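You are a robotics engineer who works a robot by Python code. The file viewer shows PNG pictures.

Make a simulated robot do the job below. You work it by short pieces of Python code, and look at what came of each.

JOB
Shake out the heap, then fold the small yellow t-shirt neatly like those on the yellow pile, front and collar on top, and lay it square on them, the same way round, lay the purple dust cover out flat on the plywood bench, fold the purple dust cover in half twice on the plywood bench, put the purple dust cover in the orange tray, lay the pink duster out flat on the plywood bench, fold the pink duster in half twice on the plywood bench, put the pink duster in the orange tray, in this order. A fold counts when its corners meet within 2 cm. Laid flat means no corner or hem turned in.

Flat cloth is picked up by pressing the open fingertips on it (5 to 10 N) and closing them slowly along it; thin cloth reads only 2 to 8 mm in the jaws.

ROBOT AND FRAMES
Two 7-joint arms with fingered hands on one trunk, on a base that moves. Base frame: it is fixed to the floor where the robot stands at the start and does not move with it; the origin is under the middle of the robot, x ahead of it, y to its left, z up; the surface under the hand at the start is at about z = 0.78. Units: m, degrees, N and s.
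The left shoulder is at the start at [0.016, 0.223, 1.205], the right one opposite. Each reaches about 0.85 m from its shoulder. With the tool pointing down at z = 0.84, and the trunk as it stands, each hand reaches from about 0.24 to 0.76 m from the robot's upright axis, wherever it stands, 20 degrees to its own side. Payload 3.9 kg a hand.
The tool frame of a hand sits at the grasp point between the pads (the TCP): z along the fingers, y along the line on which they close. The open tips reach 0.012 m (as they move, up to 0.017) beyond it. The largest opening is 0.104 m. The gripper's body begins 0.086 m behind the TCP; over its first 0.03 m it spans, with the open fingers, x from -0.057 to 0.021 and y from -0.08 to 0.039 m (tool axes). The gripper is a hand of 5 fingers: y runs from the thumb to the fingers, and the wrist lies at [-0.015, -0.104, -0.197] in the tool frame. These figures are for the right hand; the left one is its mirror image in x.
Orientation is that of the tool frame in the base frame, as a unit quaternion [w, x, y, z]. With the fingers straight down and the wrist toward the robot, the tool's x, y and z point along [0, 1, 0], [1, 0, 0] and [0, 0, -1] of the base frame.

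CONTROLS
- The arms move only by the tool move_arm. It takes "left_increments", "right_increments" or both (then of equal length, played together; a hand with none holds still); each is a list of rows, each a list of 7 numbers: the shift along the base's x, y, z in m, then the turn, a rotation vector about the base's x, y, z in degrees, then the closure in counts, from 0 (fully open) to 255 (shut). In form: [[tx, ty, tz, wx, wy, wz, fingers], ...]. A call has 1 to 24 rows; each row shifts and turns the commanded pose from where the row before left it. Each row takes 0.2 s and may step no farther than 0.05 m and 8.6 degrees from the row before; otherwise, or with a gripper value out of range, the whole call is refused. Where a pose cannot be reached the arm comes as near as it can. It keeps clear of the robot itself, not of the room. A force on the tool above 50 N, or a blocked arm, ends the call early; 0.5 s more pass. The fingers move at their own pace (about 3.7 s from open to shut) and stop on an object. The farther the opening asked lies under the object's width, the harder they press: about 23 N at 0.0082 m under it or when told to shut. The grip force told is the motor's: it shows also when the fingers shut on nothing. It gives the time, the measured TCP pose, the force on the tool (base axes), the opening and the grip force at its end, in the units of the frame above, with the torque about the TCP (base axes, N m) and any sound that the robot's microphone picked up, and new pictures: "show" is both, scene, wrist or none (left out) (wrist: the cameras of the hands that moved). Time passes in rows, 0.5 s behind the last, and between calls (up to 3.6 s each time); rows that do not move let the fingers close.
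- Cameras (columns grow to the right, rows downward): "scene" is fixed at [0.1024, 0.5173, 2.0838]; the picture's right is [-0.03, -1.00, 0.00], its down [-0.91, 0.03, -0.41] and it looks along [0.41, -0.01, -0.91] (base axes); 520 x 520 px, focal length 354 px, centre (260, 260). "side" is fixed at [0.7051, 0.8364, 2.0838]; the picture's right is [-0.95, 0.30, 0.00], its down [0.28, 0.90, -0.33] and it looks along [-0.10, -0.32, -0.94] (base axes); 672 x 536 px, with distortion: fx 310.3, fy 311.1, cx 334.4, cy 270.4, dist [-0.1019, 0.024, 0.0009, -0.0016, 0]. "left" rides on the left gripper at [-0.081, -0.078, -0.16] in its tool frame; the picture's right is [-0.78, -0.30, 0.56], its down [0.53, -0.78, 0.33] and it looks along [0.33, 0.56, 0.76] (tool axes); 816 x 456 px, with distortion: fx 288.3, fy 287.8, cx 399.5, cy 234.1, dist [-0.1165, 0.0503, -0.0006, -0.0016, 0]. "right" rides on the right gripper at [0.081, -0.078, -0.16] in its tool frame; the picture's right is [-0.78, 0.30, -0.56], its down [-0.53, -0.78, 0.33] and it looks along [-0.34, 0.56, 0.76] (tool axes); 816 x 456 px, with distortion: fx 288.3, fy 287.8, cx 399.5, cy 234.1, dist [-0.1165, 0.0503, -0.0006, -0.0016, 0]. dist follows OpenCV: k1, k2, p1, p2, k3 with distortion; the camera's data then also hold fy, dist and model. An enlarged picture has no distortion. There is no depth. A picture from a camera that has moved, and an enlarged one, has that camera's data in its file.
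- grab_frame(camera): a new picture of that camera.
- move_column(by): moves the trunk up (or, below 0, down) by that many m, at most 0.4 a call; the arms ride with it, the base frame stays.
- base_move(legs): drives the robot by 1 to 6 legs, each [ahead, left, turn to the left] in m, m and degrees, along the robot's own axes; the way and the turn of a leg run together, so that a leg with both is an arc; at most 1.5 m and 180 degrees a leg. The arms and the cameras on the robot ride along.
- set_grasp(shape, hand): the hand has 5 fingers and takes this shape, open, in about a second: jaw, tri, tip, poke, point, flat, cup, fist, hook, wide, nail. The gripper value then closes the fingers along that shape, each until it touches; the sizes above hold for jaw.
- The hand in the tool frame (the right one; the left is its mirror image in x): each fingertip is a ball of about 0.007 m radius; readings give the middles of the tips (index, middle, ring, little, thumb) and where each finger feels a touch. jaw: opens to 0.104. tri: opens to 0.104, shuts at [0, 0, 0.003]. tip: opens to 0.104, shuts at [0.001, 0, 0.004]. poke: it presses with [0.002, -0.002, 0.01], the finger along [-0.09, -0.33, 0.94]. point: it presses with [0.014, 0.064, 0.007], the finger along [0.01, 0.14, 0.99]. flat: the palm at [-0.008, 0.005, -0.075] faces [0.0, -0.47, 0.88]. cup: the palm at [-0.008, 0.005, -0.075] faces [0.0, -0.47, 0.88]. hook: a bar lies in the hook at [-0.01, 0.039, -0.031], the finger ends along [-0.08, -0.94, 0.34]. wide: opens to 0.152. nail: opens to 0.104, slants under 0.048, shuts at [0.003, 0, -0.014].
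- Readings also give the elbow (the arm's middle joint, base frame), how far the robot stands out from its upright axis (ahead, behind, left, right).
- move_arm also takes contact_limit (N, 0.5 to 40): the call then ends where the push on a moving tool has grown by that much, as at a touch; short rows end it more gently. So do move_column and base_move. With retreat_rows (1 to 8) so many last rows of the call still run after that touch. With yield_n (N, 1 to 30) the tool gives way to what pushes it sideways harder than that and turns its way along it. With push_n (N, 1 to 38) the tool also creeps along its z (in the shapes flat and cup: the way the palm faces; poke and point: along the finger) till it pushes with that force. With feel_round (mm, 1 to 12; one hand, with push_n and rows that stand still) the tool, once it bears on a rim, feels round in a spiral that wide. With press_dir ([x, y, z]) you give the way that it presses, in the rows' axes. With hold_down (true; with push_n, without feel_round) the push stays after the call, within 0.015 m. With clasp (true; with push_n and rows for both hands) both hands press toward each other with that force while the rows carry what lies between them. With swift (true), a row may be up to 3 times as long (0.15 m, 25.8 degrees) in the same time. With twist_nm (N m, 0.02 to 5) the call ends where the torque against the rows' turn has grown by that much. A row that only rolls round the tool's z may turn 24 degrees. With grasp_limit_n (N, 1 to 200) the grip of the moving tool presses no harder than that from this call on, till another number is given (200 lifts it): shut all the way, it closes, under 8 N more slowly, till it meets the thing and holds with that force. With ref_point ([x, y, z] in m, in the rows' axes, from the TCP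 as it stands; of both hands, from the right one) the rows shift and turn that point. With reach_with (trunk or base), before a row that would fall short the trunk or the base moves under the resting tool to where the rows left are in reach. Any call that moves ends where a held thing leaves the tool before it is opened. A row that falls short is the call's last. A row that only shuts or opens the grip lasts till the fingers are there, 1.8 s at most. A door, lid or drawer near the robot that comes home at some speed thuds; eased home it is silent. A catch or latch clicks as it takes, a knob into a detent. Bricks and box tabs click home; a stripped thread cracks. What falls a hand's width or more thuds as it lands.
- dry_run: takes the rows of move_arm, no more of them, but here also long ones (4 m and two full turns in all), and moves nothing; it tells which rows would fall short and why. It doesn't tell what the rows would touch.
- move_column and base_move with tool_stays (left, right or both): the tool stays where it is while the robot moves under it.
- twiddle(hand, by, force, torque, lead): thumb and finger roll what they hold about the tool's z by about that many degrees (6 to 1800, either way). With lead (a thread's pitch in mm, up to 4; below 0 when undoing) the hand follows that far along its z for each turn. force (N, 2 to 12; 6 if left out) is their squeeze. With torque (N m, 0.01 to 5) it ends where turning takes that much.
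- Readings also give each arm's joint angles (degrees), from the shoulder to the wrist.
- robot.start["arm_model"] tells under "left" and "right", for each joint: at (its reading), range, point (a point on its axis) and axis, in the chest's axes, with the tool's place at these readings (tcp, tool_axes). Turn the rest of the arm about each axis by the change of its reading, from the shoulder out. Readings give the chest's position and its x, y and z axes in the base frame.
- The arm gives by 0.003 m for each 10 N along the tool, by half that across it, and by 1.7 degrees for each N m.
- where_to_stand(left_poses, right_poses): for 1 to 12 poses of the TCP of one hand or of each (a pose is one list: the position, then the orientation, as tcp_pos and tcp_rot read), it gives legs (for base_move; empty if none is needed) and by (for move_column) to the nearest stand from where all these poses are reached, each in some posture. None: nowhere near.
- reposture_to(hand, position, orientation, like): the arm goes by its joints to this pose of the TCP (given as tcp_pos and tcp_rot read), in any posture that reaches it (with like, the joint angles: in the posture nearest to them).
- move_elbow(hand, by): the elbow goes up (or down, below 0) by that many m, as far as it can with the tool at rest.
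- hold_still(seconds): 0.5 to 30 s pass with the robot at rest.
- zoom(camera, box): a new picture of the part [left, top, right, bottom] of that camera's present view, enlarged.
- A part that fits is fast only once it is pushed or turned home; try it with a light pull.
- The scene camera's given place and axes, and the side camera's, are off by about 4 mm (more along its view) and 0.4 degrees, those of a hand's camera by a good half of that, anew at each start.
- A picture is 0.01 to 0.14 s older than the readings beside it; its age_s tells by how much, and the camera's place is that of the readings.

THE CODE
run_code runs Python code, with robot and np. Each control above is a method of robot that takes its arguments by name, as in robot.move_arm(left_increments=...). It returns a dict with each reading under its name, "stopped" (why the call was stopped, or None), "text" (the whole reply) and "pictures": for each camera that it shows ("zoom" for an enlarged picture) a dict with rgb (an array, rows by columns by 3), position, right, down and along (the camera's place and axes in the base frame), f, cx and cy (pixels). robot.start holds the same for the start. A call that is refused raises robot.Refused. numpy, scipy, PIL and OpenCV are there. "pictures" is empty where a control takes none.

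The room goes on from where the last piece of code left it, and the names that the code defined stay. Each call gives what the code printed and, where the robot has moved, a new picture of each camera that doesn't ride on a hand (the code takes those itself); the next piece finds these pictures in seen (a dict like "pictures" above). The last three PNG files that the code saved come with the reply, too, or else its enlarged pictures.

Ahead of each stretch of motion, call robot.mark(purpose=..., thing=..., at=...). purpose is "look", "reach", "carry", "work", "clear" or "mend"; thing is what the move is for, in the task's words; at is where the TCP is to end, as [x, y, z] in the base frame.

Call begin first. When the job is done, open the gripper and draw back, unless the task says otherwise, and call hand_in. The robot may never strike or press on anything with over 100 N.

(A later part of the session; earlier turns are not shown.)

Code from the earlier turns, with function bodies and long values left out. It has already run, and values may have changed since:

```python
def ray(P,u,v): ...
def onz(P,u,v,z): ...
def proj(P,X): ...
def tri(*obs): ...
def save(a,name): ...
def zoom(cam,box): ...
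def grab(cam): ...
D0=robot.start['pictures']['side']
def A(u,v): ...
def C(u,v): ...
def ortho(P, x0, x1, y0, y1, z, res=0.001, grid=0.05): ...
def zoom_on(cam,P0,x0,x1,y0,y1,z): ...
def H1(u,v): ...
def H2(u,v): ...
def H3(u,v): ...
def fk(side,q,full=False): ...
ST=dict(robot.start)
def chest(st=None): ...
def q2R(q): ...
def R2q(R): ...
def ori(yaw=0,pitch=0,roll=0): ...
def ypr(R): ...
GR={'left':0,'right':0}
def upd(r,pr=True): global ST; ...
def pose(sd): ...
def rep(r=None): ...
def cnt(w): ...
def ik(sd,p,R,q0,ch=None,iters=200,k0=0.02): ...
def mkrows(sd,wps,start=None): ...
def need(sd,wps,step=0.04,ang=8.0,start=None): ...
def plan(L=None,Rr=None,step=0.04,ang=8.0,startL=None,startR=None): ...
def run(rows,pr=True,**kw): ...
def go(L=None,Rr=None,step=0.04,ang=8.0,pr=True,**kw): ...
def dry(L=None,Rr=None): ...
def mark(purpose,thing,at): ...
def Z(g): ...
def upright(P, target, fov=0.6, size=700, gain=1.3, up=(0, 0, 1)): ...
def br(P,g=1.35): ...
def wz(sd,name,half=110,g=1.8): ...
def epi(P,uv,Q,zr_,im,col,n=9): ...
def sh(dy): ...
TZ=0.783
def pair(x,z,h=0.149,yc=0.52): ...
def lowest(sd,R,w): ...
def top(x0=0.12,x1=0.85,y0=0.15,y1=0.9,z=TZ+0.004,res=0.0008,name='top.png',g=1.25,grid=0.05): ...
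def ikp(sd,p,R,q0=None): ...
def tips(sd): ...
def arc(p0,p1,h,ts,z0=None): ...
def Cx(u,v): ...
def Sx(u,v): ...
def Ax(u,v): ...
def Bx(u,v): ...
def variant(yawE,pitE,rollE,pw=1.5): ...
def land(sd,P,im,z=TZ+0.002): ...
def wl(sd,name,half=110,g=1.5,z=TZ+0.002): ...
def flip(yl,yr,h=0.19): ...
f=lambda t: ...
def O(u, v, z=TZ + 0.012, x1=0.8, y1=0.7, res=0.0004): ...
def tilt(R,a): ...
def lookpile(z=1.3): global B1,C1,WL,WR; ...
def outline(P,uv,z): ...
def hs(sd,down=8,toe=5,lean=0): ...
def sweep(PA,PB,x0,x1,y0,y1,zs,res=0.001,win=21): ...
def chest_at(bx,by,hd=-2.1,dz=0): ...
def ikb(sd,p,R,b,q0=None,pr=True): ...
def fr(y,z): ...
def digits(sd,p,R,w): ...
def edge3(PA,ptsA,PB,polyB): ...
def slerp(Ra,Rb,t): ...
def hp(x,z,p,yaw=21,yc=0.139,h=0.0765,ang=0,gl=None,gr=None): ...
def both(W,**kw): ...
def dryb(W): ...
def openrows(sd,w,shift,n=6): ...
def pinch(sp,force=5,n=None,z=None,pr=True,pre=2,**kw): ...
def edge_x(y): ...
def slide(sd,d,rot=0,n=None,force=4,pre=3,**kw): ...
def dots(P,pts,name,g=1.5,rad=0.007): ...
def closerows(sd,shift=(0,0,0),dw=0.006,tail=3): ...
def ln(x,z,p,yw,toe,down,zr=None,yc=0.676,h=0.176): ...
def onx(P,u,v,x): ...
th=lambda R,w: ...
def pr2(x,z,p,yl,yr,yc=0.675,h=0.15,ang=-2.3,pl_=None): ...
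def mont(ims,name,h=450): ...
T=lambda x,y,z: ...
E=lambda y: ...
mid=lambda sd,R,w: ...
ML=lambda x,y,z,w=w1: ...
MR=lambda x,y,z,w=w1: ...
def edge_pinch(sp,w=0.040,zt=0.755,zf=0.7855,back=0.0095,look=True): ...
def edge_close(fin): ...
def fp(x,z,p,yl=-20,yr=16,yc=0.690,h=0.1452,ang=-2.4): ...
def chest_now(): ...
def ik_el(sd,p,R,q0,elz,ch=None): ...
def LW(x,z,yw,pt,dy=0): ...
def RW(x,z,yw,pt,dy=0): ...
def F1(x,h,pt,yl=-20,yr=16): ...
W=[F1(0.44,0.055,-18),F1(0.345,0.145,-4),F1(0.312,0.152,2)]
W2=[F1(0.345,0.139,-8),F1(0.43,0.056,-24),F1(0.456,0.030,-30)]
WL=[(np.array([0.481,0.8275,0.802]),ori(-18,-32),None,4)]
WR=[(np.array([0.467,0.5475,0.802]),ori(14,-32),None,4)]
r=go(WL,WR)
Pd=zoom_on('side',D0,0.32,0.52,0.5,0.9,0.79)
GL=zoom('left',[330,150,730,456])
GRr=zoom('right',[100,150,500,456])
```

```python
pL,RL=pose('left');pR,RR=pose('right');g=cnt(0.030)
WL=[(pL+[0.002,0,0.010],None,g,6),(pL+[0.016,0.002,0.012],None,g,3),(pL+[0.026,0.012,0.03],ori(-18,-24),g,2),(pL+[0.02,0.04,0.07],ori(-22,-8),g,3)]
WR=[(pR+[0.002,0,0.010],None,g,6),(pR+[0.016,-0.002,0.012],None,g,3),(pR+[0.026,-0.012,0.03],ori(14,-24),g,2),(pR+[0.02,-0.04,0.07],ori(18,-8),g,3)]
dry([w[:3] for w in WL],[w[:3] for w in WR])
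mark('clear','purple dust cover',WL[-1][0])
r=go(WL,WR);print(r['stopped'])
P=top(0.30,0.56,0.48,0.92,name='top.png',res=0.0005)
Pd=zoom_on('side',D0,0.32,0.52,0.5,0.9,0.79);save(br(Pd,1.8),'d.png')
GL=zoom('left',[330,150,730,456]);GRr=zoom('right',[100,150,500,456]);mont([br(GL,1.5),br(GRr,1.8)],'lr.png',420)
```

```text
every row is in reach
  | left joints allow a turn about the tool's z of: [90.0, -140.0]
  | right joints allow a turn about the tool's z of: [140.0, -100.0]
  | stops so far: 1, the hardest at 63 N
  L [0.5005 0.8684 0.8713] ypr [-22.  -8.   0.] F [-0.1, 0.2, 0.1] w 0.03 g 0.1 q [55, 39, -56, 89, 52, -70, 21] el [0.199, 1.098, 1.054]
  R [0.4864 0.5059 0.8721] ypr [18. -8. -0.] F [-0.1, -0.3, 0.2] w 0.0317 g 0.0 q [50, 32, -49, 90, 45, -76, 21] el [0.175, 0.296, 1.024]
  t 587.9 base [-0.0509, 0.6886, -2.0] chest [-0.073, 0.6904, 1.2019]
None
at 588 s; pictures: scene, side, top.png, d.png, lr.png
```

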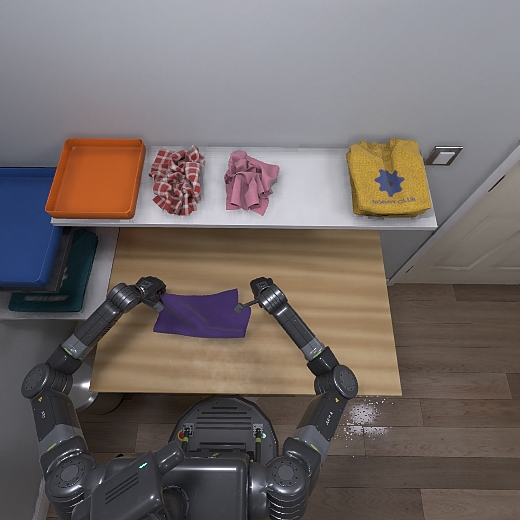

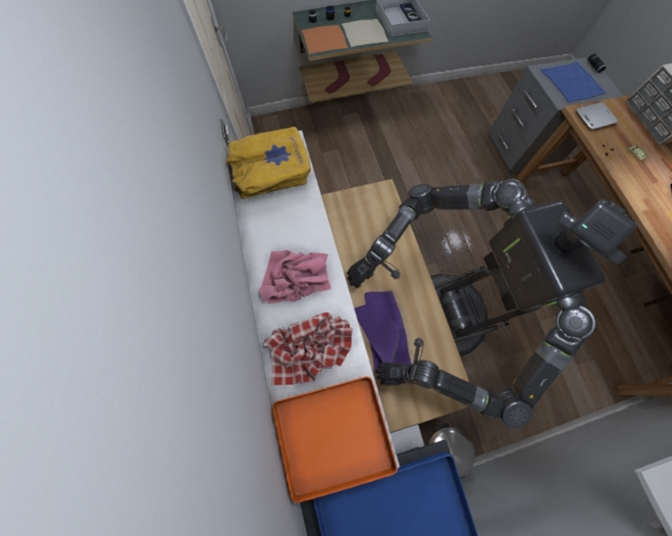

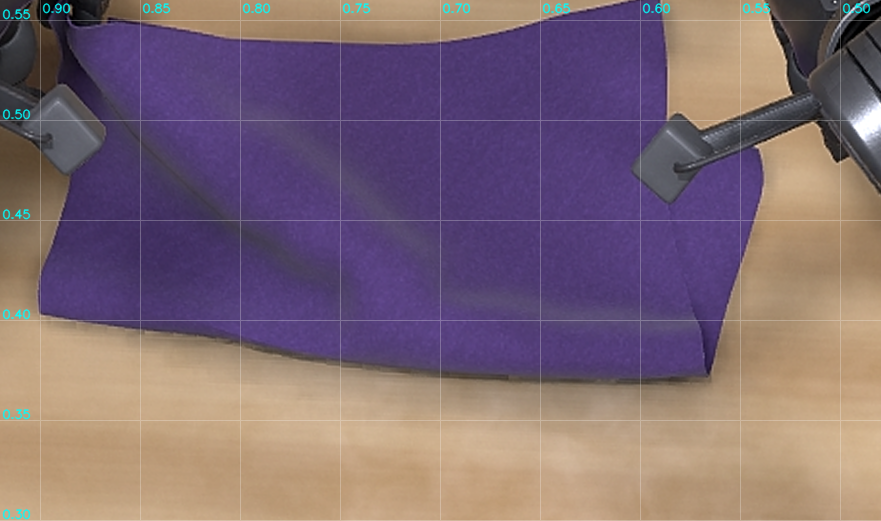

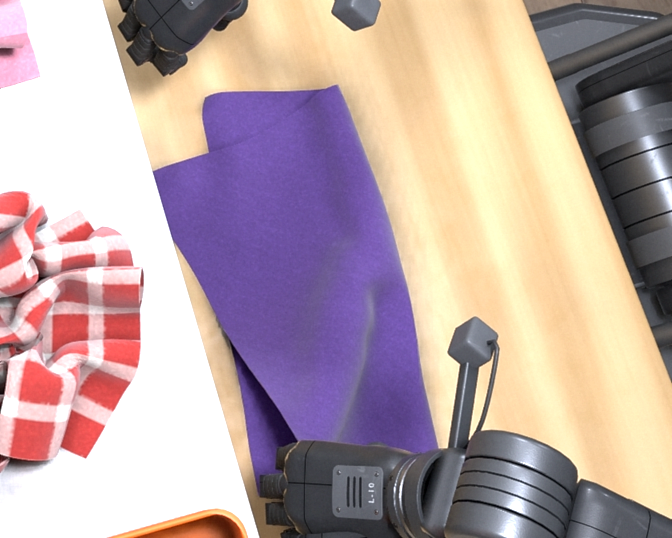

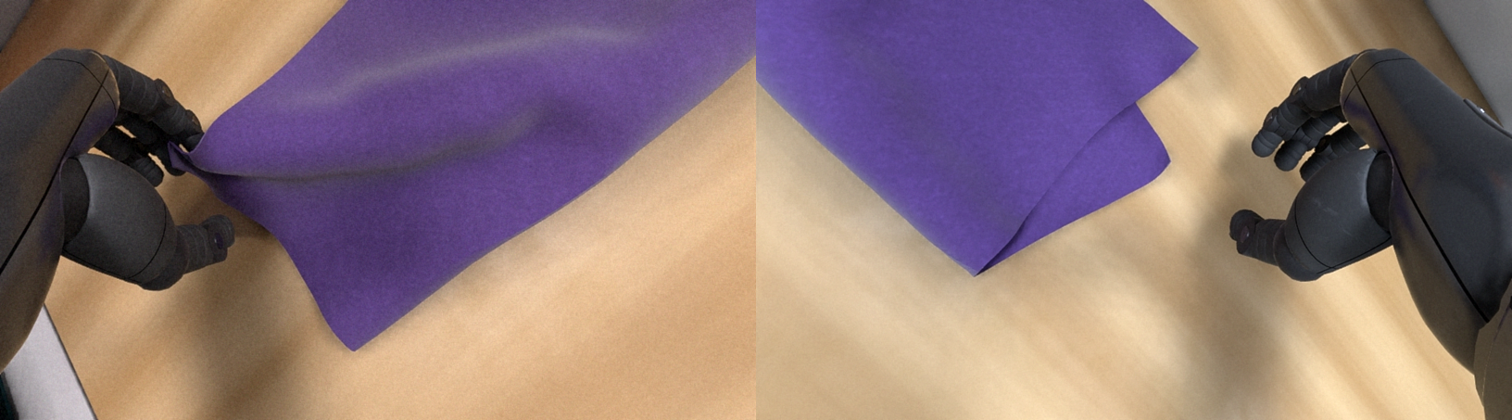

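```python
P=top(0.33,0.62,0.48,0.95,name='top.png',res=0.0005,grid=0.05)
ZL=zoom('left',[360,200,500,330]);save(br(ZL,1.7),'l.png')
ZR=zoom('right',[200,130,460,380]);save(br(ZR,1.7),'r.png')
print(tips('left'),ST.get('left_touch'))
```

```text
[[0.5181 0.8547 0.8643]
 [0.5242 0.871  0.8642]
 [0.5305 0.8853 0.8683]
 [0.541  0.899  0.8795]
 [0.4791 0.8775 0.8709]] [None, None, None, None, [-0.0056, -0.0217, 0.0114]]
at 588 s; pictures: top.png, l.png, r.png
```

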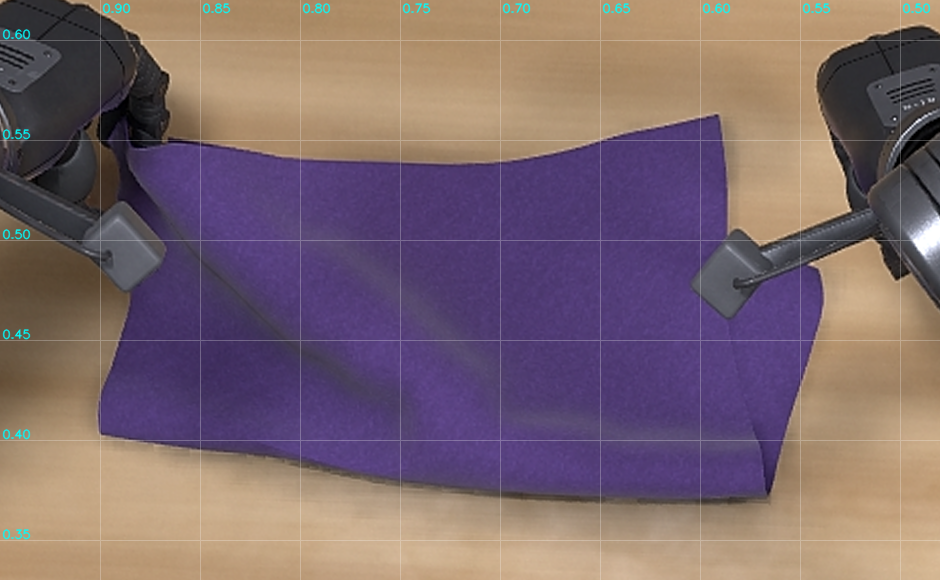

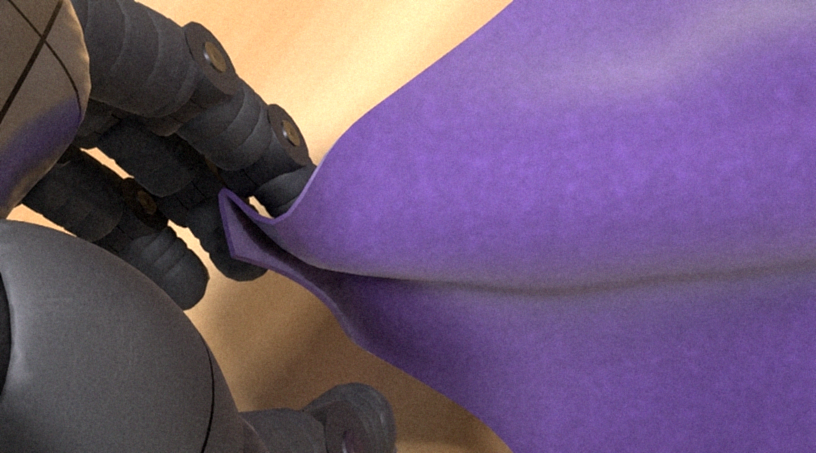

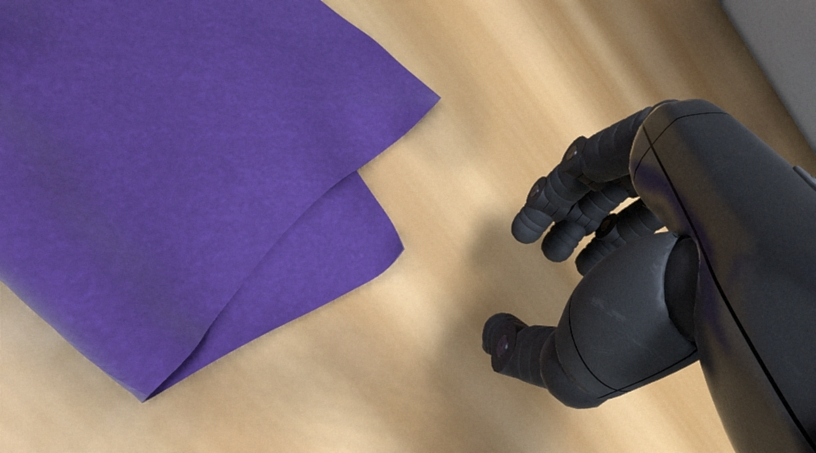

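```python
for uv in ((440,98),(380,55),(322,0),(357,172),(403,248),(143,402),(250,255)): print(uv,onz(ZR,*uv,TZ+0.003).round(4))
Rq=ori(10,2)
digits('right',[0.525,0.612,0.795],Rq,0.034)
dry(None,[([0.52,0.59,0.83],Rq,None),([0.525,0.612,0.795],None,None)])
```

```text
(440, 98) [0.5596 0.5885 0.786 ]
(380, 55) [0.5476 0.6264 0.786 ]
(322, 0) [0.5422 0.6659 0.786 ]
(357, 172) [0.4935 0.5836 0.786 ]
(403, 248) [0.4846 0.5388 0.786 ]
(143, 402) [0.3693 0.5635 0.786 ]
(250, 255) [0.4317 0.5831 0.786 ]
   idx [0.548 0.622 0.792]   mid [0.551 0.605 0.792]   ring [0.553 0.589 0.796]   lit [0.556 0.574 0.81 ]   th [0.501 0.608 0.791]   ringPIP [0.571 0.589 0.836]   litPIP [0.57  0.573 0.846]   thIP [0.481 0.604 0.815]   thB [0.463 0.601 0.843]   wrist [0.418 0.578 0.988]   cam [0.429 0.677 0.952]
every row is in reach
at 588 s; pictures: scene, side
```

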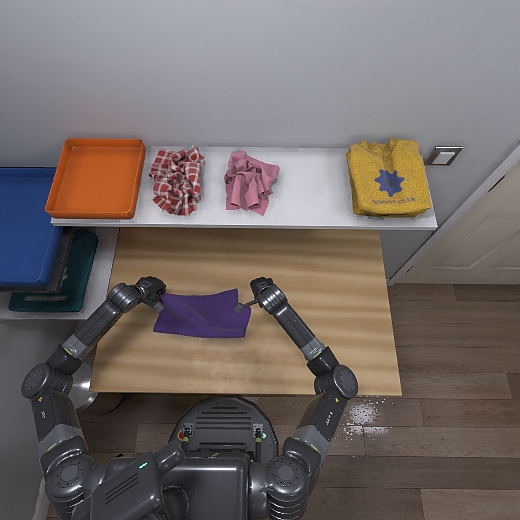

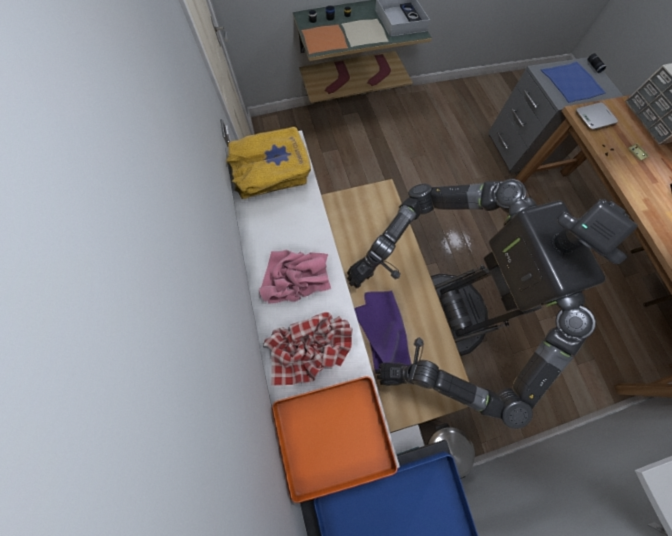

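```python
Rq=ori(12,1)
mark('mend','purple dust cover',[0.505,0.607,0.794])
r=go(None,[([0.512,0.585,0.835],Rq,cnt(0.030)),([0.520,0.610,0.806],None,None)],step=0.03,pr=False)
Zr=wl('right','r0.png',half=90,g=1.7)
print(tips('right'))
```

```text
[[0.5395 0.6219 0.803 ]
 [0.5449 0.6044 0.8026]
 [0.5471 0.588  0.8069]
 [0.553  0.5737 0.8189]
 [0.4967 0.6061 0.8032]]
at 590 s; pictures: scene, side, r0.png
```

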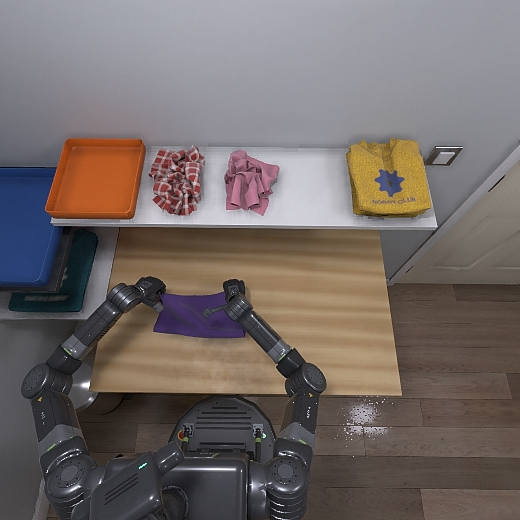

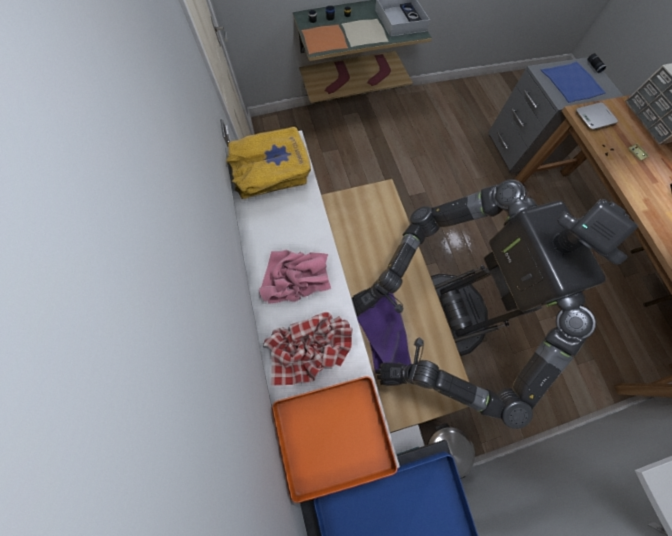

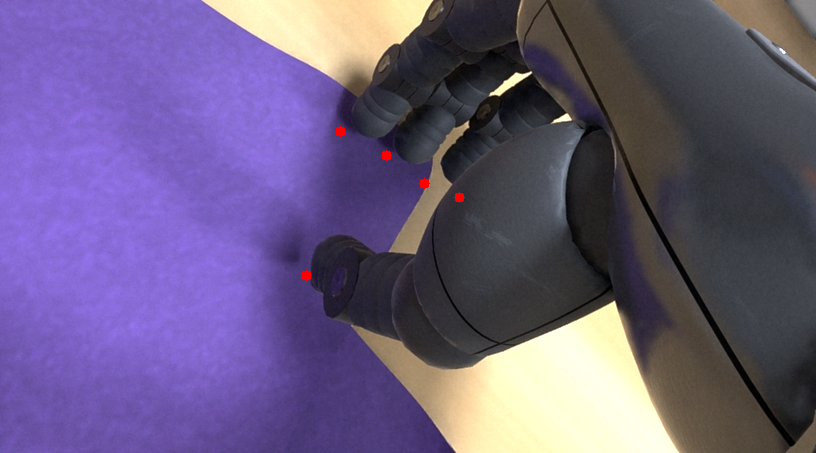

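```python
r=pinch({'right':((0.521,0.611),(-0.0135,-0.003))},force=7,n=9,z=0.796,pre=3)
r=run({'right_increments':[Z(255)]*3},pr=False)
p,_=pose('right');print(p,ST['right_width'],ST['right_gripper_force'])
r=go(None,[(p+[-0.008,-0.003,0.018],None,None,3)])
ZR=wz('right','r.png',half=80,g=1.8)
```

```text
STOPPED: stopped in row 12 (right hand): the held thing left the tool; the commanded pose is now the measured one
  | right joints allow a turn about the tool's z of: [100.0, -90.0]
  | stops so far: 1, the hardest at 63 N
  | stopped in row 12 (right hand): the held thing left the tool; the commanded pose is now the measured one
  L [0.5004 0.8688 0.8713] ypr [-22.  -8.  -0.] F [-0.1, 0.1, 0.3] w 0.0295 g 0.0 q [55, 39, -56, 89, 52, -70, 21] el [0.199, 1.098, 1.054]
  R [0.5127 0.6096 0.7925] ypr [12.  2. -0.] F [0.7, 0.2, 4.3] w 0.0 g 0.0 q [44, 18, -54, 80, 22, -62, 35] el [0.176, 0.374, 0.975]
  t 593.4 base [-0.0509, 0.6886, -2.0] chest [-0.073, 0.6912, 1.2019]
[0.5132 0.6093 0.7925] 0.0 23.1
  | right joints allow a turn about the tool's z of: [110.0, -100.0]
  | stops so far: 1, the hardest at 63 N
  L [0.5004 0.8688 0.8713] ypr [-22.  -8.  -0.] F [-0.1, 0.2, 0.2] w 0.0295 g 0.1 q [55, 39, -56, 89, 52, -70, 22] el [0.199, 1.098, 1.054]
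  R [0.5039 0.6062 0.8084] ypr [12.  1.  0.] F [0.2, -0.2, -0.3] w 0.0 g 8.7 q [44, 19, -53, 84, 22, -66, 35] el [0.174, 0.366, 0.977]
  t 595.5 base [-0.0509, 0.6886, -2.0] chest [-0.0727, 0.691, 1.2019]
at 596 s; pictures: scene, side, r.png
```

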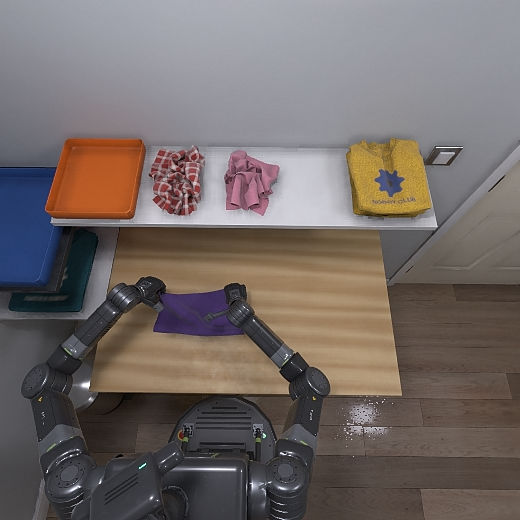

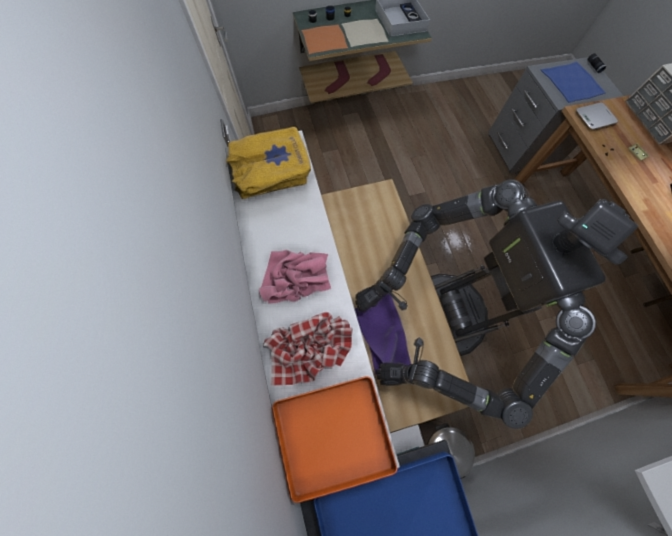

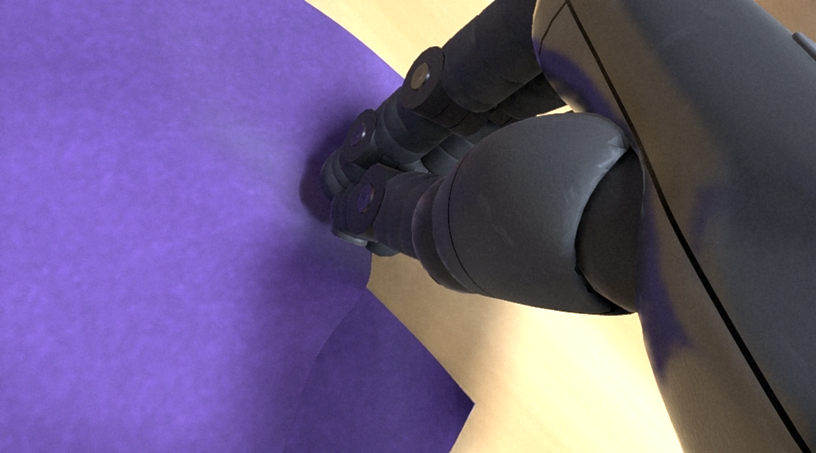

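```python
w=0.062
mark('mend','purple dust cover',[0.505,0.61,0.808])
r=go(None,[([0.503,0.607,0.815],ori(12,1),cnt(w),7)])
Zr=wl('right','r0.png',half=110,g=1.7)
print(tips('right'))
Pd=zoom_on('side',D0,0.35,0.56,0.5,0.9,0.79);save(br(Pd,1.8),'d.png')
ZL=zoom('left',[400,0,720,260]);save(br(ZL,1.6),'l.png')
```

```text
| right joints allow a turn about the tool's z of: [110.0, -100.0]
  | stops so far: 1, the hardest at 63 N
  L [0.5004 0.8686 0.8713] ypr [-22.  -8.  -0.] F [-0.1, 0.2, 0.2] w 0.0295 g 0.1 q [55, 39, -56, 89, 52, -70, 22] el [0.199, 1.098, 1.054]
  R [0.5032 0.607  0.8148] ypr [12.  1.  0.] F [-0.2, -0.1, 0.1] w 0.0612 g 0.0 q [44, 19, -53, 85, 23, -67, 36] el [0.177, 0.367, 0.979]
  t 597.3 base [-0.0509, 0.6886, -2.0] chest [-0.0726, 0.691, 1.2019]
[[0.5388 0.6207 0.8111]
 [0.5428 0.6044 0.8112]
 [0.5464 0.5874 0.8152]
 [0.5518 0.5729 0.8275]
 [0.4655 0.5993 0.8113]]
at 597 s; pictures: scene, side, r0.png, d.png, l.png
```

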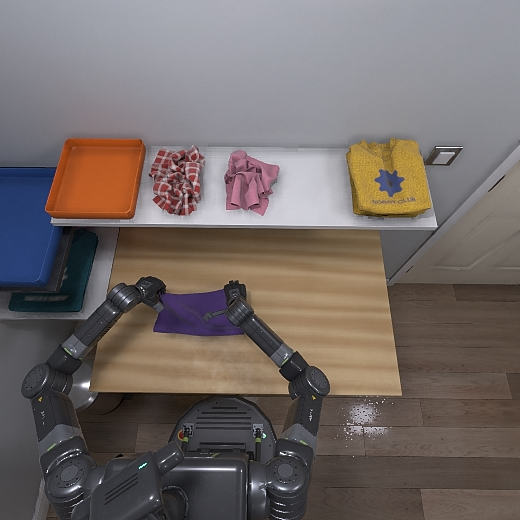

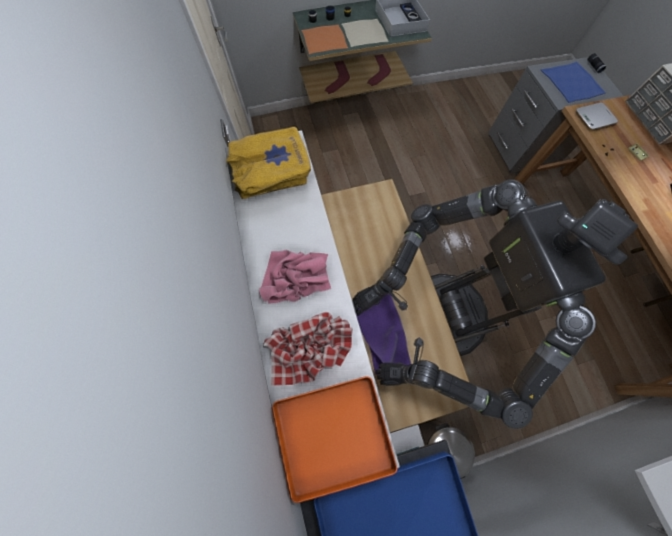

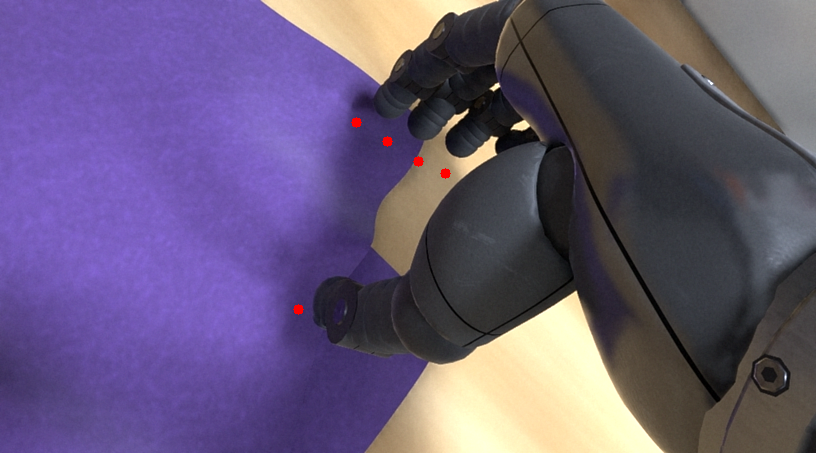

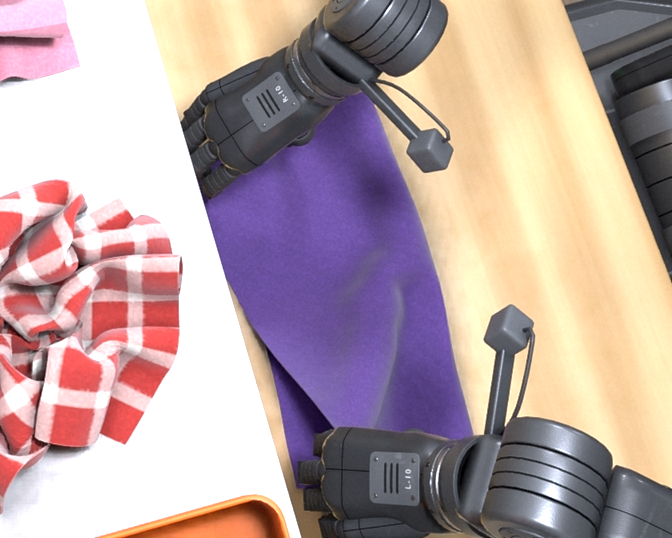

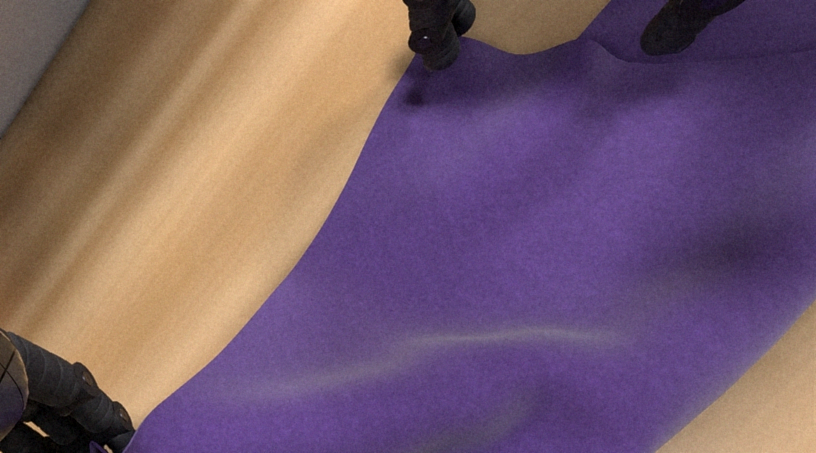

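```python
r=go(None,[([0.5065,0.6105,0.80],ori(12,-2.5),None,2)],pr=False)
g0=GR['right'];n=13
rows=[[0,0,-0.003,0,0,0,g0]]+[Z(g0)]*3+[[-0.029/n,-0.005/n,0,0,0,0,int(g)] for g in np.linspace(g0,cnt(0.012),n+1)[1:]]
rows=[[0,0,-0.003,0,0,0,g0]]+[Z(g0)]*3+[[-0.024/n,-0.004/n,0,0,0,0,int(g)] for g in np.linspace(g0,cnt(0.012),n+1)[1:]]
r=run({'right_increments':rows},push_n=8,press_dir=[0,0,-1])
print(tips('right'),ST.get('right_touch'))
ZR=wz('right','r.png',half=80,g=1.8)
ZL=zoom('left',[480,0,640,120]);save(br(ZL,1.6),'l.png')
```

```text
| right joints allow a turn about the tool's z of: [110.0, -100.0]
  | stops so far: 1, the hardest at 63 N
  L [0.5001 0.869  0.8715] ypr [-22.  -8.  -0.] F [-0.1, 0.2, 0.4] w 0.0295 g 0.1 q [55, 39, -56, 89, 52, -70, 21] el [0.199, 1.098, 1.054]
  R [0.4857 0.6087 0.7925] ypr [13. -2.  0.] F [2.9, 0.0, 10.4] w 0.0132 g 9.7 q [42, 19, -53, 85, 23, -67, 35] el [0.168, 0.368, 0.97]
  t 602.1 base [-0.0508, 0.6886, -2.0] chest [-0.0735, 0.6913, 1.202]
[[0.4974 0.6174 0.7878]
 [0.5    0.5999 0.7902]
 [0.5027 0.5835 0.7919]
 [0.5076 0.5694 0.8044]
 [0.4862 0.6101 0.7935]] [[0.0091, 0.0138, 0.0117], None, None, None, None]
at 602 s; pictures: scene, side, r.png, l.png
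```

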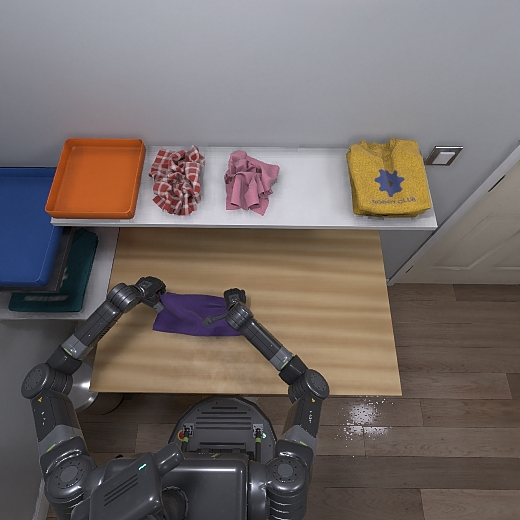

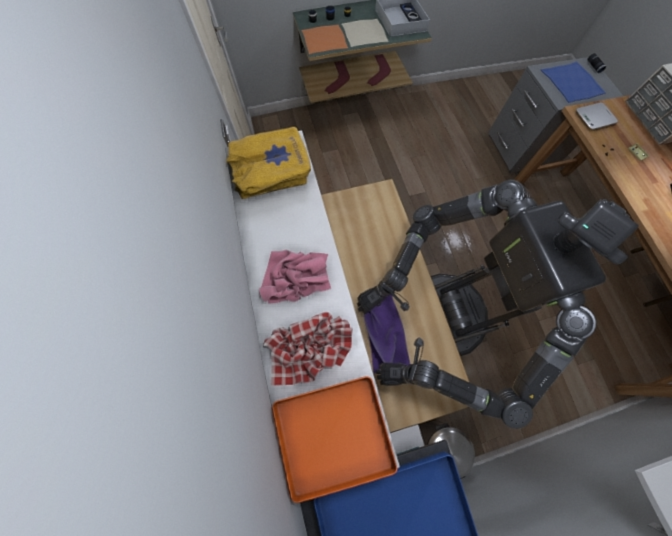

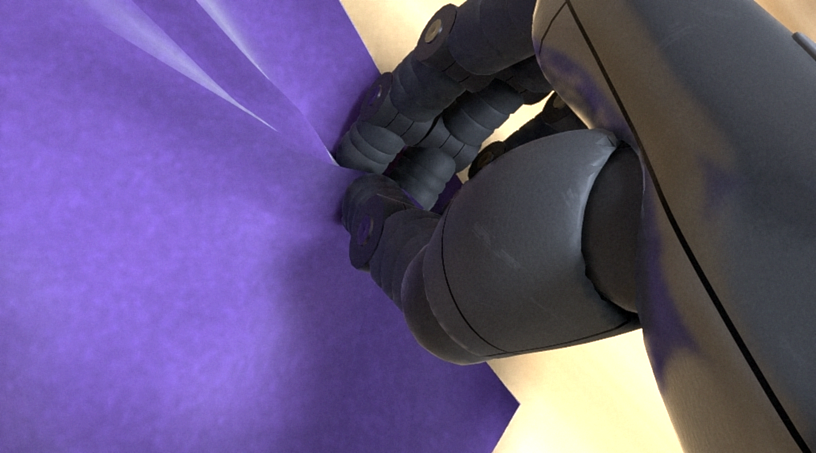

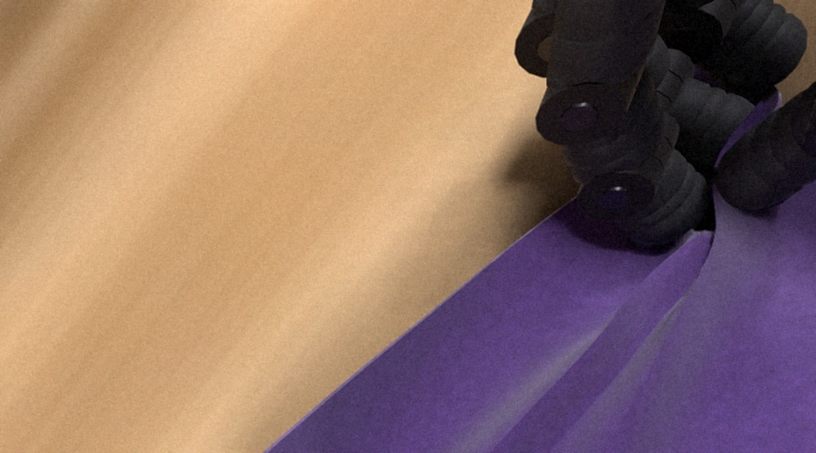

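```python
g0=GR['right']
rows=[[-0.001,0,0,0,0,0,int(g)] for g in np.linspace(g0,255,4)[1:]]+[Z(255)]*3
r=run({'right_increments':rows},push_n=5,press_dir=[0,0,-1])
p,_=pose('right')
r=go(None,[(p+[-0.003,-0.001,0.008],None,255,2),(p+[-0.016,-0.006,0.024],ori(12,-2),255,2)])
ZR=wz('right','r.png',half=80,g=1.8)
ZL=zoom('left',[480,0,660,130]);save(br(ZL,1.6),'l.png')
```

```text
| right joints allow a turn about the tool's z of: [110.0, -100.0]
  | stops so far: 1, the hardest at 63 N
  L [0.5003 0.8687 0.8715] ypr [-22.  -8.  -0.] F [0.0, 0.2, 0.4] w 0.0295 g 0.1 q [55, 39, -56, 89, 52, -70, 21] el [0.199, 1.098, 1.054]
  R [0.4814 0.6074 0.7933] ypr [12. -2.  0.] F [1.2, -0.8, 5.4] w 0.0062 g 23.0 q [42, 19, -53, 86, 23, -68, 36] el [0.167, 0.366, 0.97]
  t 604.0 base [-0.0509, 0.6886, -2.0] chest [-0.0732, 0.691, 1.2019]
  | right joints allow a turn about the tool's z of: [100.0, -120.0]
  | stops so far: 1, the hardest at 63 N
  L [0.5004 0.8687 0.8714] ypr [-22.  -8.  -0.] F [0.0, 0.3, 0.4] w 0.0295 g 0.1 q [55, 39, -56, 89, 52, -70, 22] el [0.199, 1.098, 1.054]
  R [0.4639 0.6008 0.8136] ypr [12. -2.  0.] F [0.1, 0.1, -0.1] w 0.0058 g 23.4 q [41, 22, -52, 93, 23, -73, 37] el [0.161, 0.352, 0.971]
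  t 605.3 base [-0.0509, 0.6886, -2.0] chest [-0.0728, 0.691, 1.2019]
at 605 s; pictures: scene, side, r.png, l.png
```

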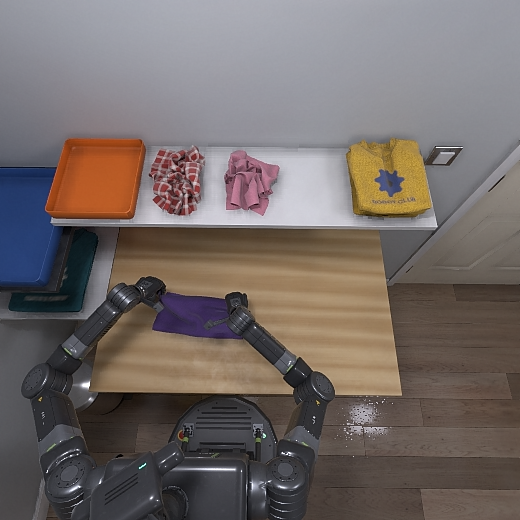

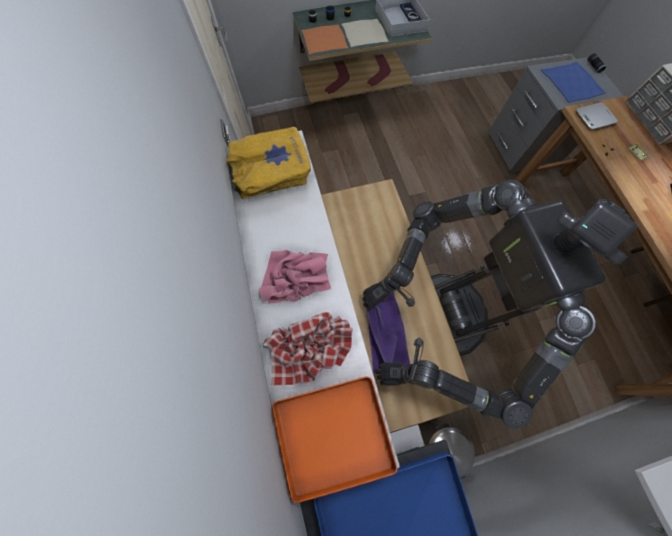

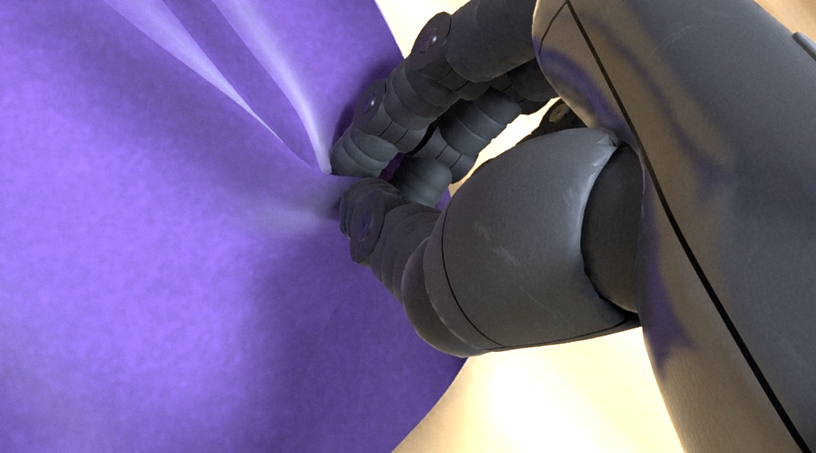

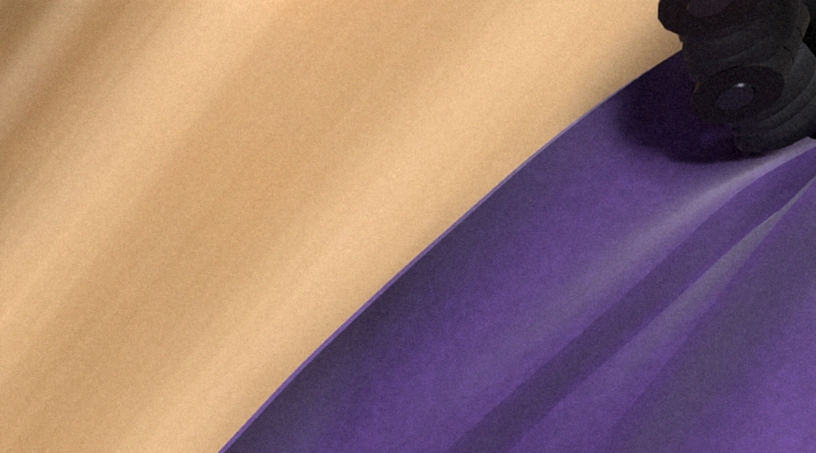

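```python
P=top(0.33,0.62,0.48,0.95,name='top.png',res=0.0005,grid=0.05)
ZL=zoom('left',[520,0,816,220]);save(br(ZL,1.6),'l.png')
ZR=zoom('right',[250,200,600,456]);save(br(ZR,1.6),'r.png')
```

```text
at 605 s; pictures: top.png, l.png, r.png
```

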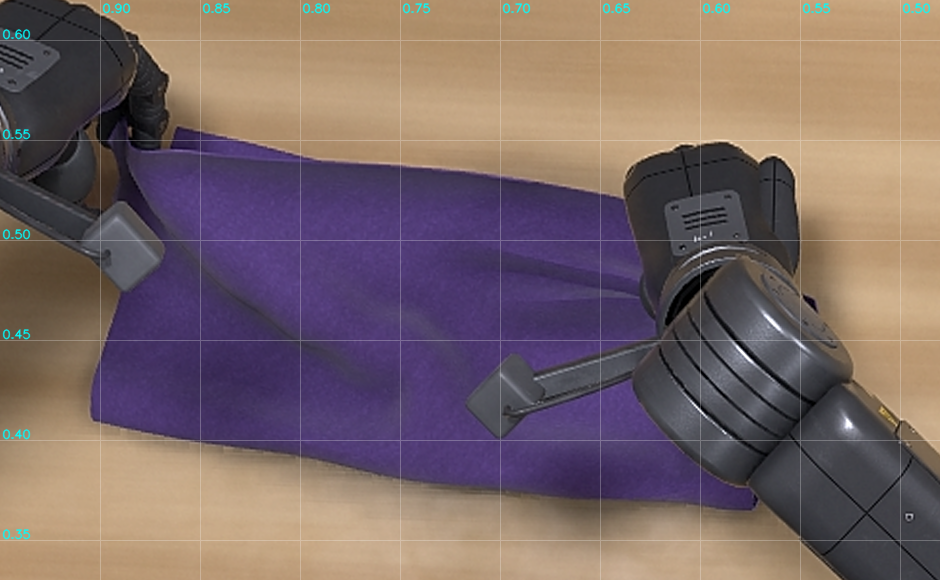

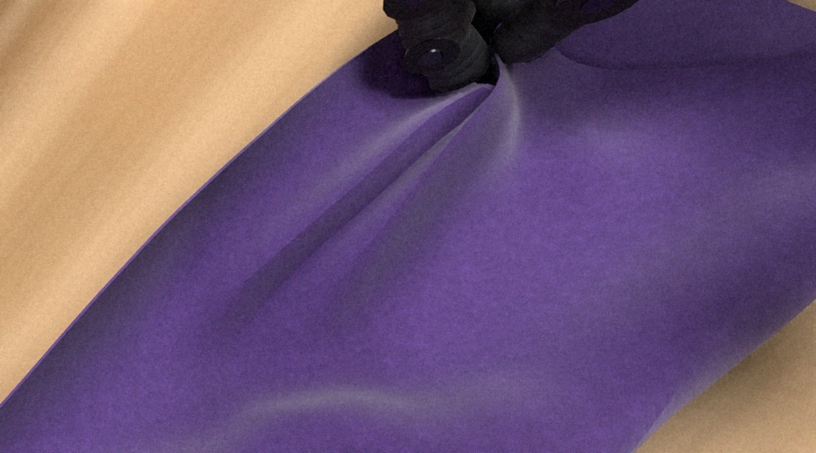

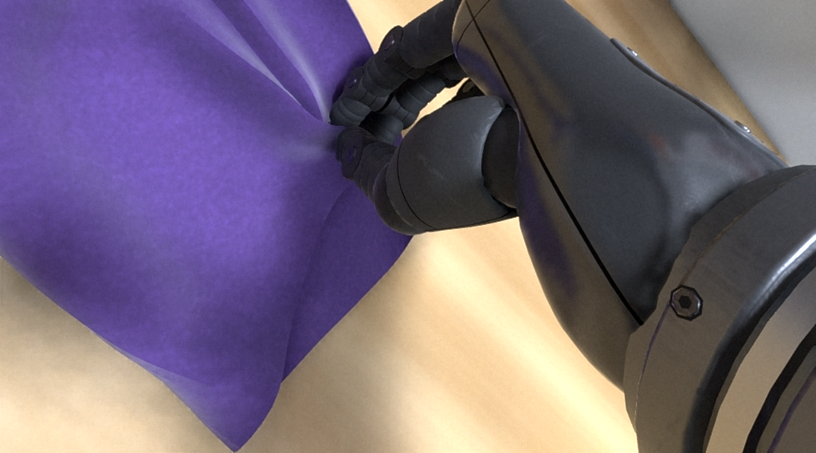

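```python
print(onz(ZR,410,238,TZ+0.003).round(3),onz(ZR,283,380,TZ+0.003).round(3))
wd=lambda R,w: R@np.array([0.0025,w/2+0.007,0.0])   # left wedge point from TCP
RL2=ori(-30,-4);RR2=ori(2,-2)
WL=[(np.array([0.475,0.862,0.895])-wd(RL2,0.03),RL2,None,4)]
WR=[(np.array([0.415,0.592,0.85]),RR2,None,4)]
mark('mend','purple dust cover',WR[0][0])
r=go(WL,WR);print(r['stopped'])
P=top(0.30,0.62,0.48,0.95,name='top.png',res=0.0005,grid=0.05)
Pd=zoom_on('side',D0,0.33,0.56,0.5,0.9,0.79);save(br(Pd,1.8),'d.png')
g=grab('right');save(br(g,1.6),'r.png')
```

```text
[0.464 0.541 0.786] [0.388 0.565 0.786]
  | left joints allow a turn about the tool's z of: [170.0, -160.0]
  | right joints allow a turn about the tool's z of: [50.0, -210.0]
  | stops so far: 1, the hardest at 63 N
  L [0.4549 0.8701 0.8972] ypr [-30.  -4.  -0.] F [0.0, 0.0, 0.3] w 0.031 g 0.0 q [51, 48, -54, 103, 56, -68, 18] el [0.167, 1.136, 1.061]
  R [0.4156 0.5926 0.8501] ypr [ 2. -2.  0.] F [0.3, -0.1, 0.1] w 0.0058 g 22.9 q [37, 24, -51, 108, 17, -88, 49] el [0.143, 0.342, 0.961]
  t 607.5 base [-0.0509, 0.6886, -2.0] chest [-0.0733, 0.6911, 1.2019]
None
at 608 s; pictures: scene, side, top.png, d.png, r.png
```

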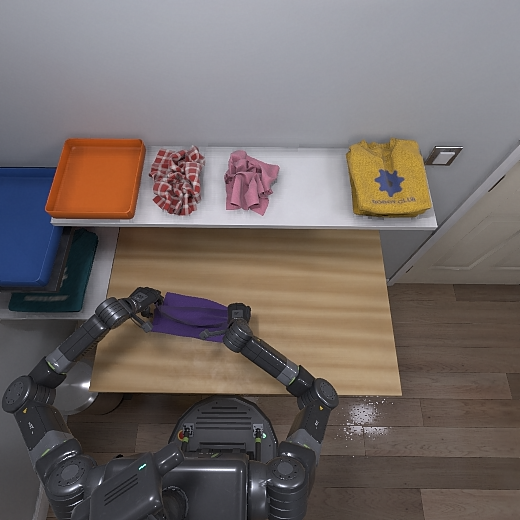

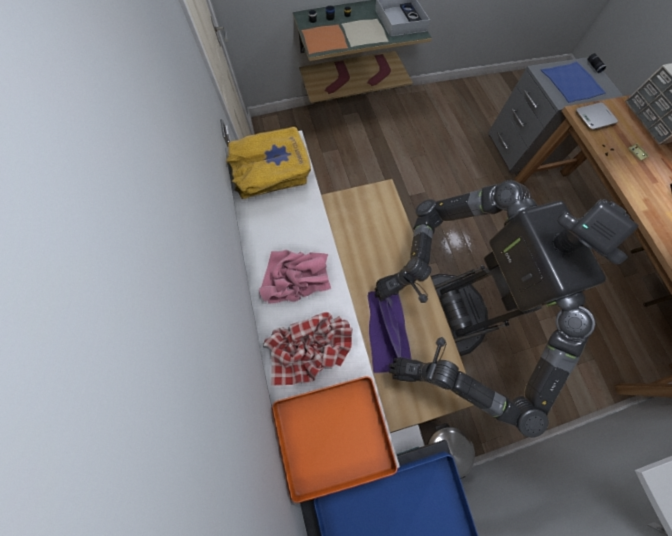

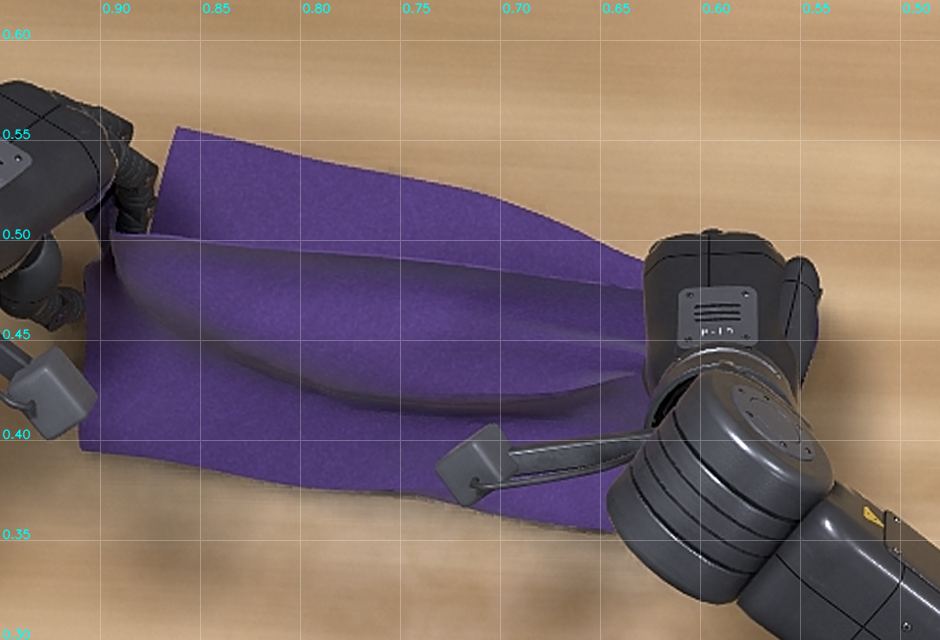

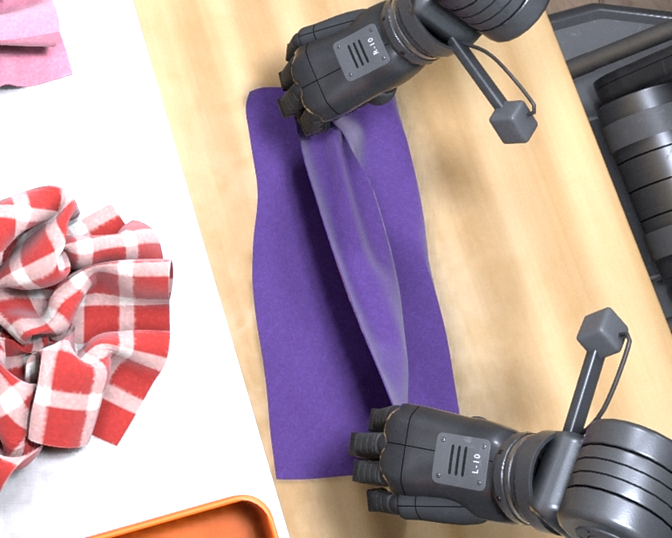

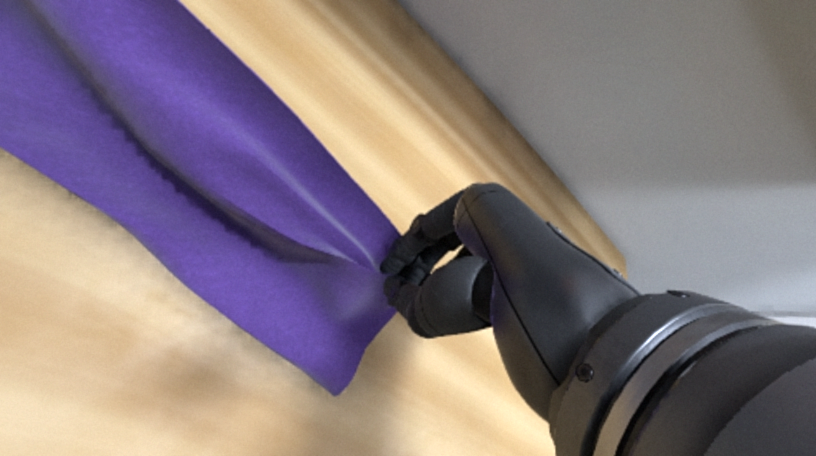

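```python
C=np.array([0.551,0.859,0.786]);B=np.array([0.464,0.540,0.786]);v=(C-B)/np.linalg.norm(C-B);u=np.array([v[1],-v[0],0]);up=np.array([0,0,1.])
print(u,np.linalg.norm(C-B))
RL2=ori(-32,2);RR2=ori(-4,2)
WL=[(C-0.13*u-0.016*v+0.152*up-wd(RL2,0.03),RL2,None),(C-0.18*u-0.016*v+0.160*up-wd(RL2,0.03),RL2,None)]
WR=[(B-0.12*u+0.032*v+0.10*up,RR2,None),(B-0.178*u+0.032*v+0.108*up,RR2,None)]
print(WL[-1][0],WR[-1][0]);dry(WL,WR)
```

```text
[ 0.9648 -0.2631  0.    ] 0.33065087327875
[0.3532 0.9005 0.9452] [0.3007 0.6177 0.894 ]
every row is in reach
at 608 s; pictures: scene, side
```

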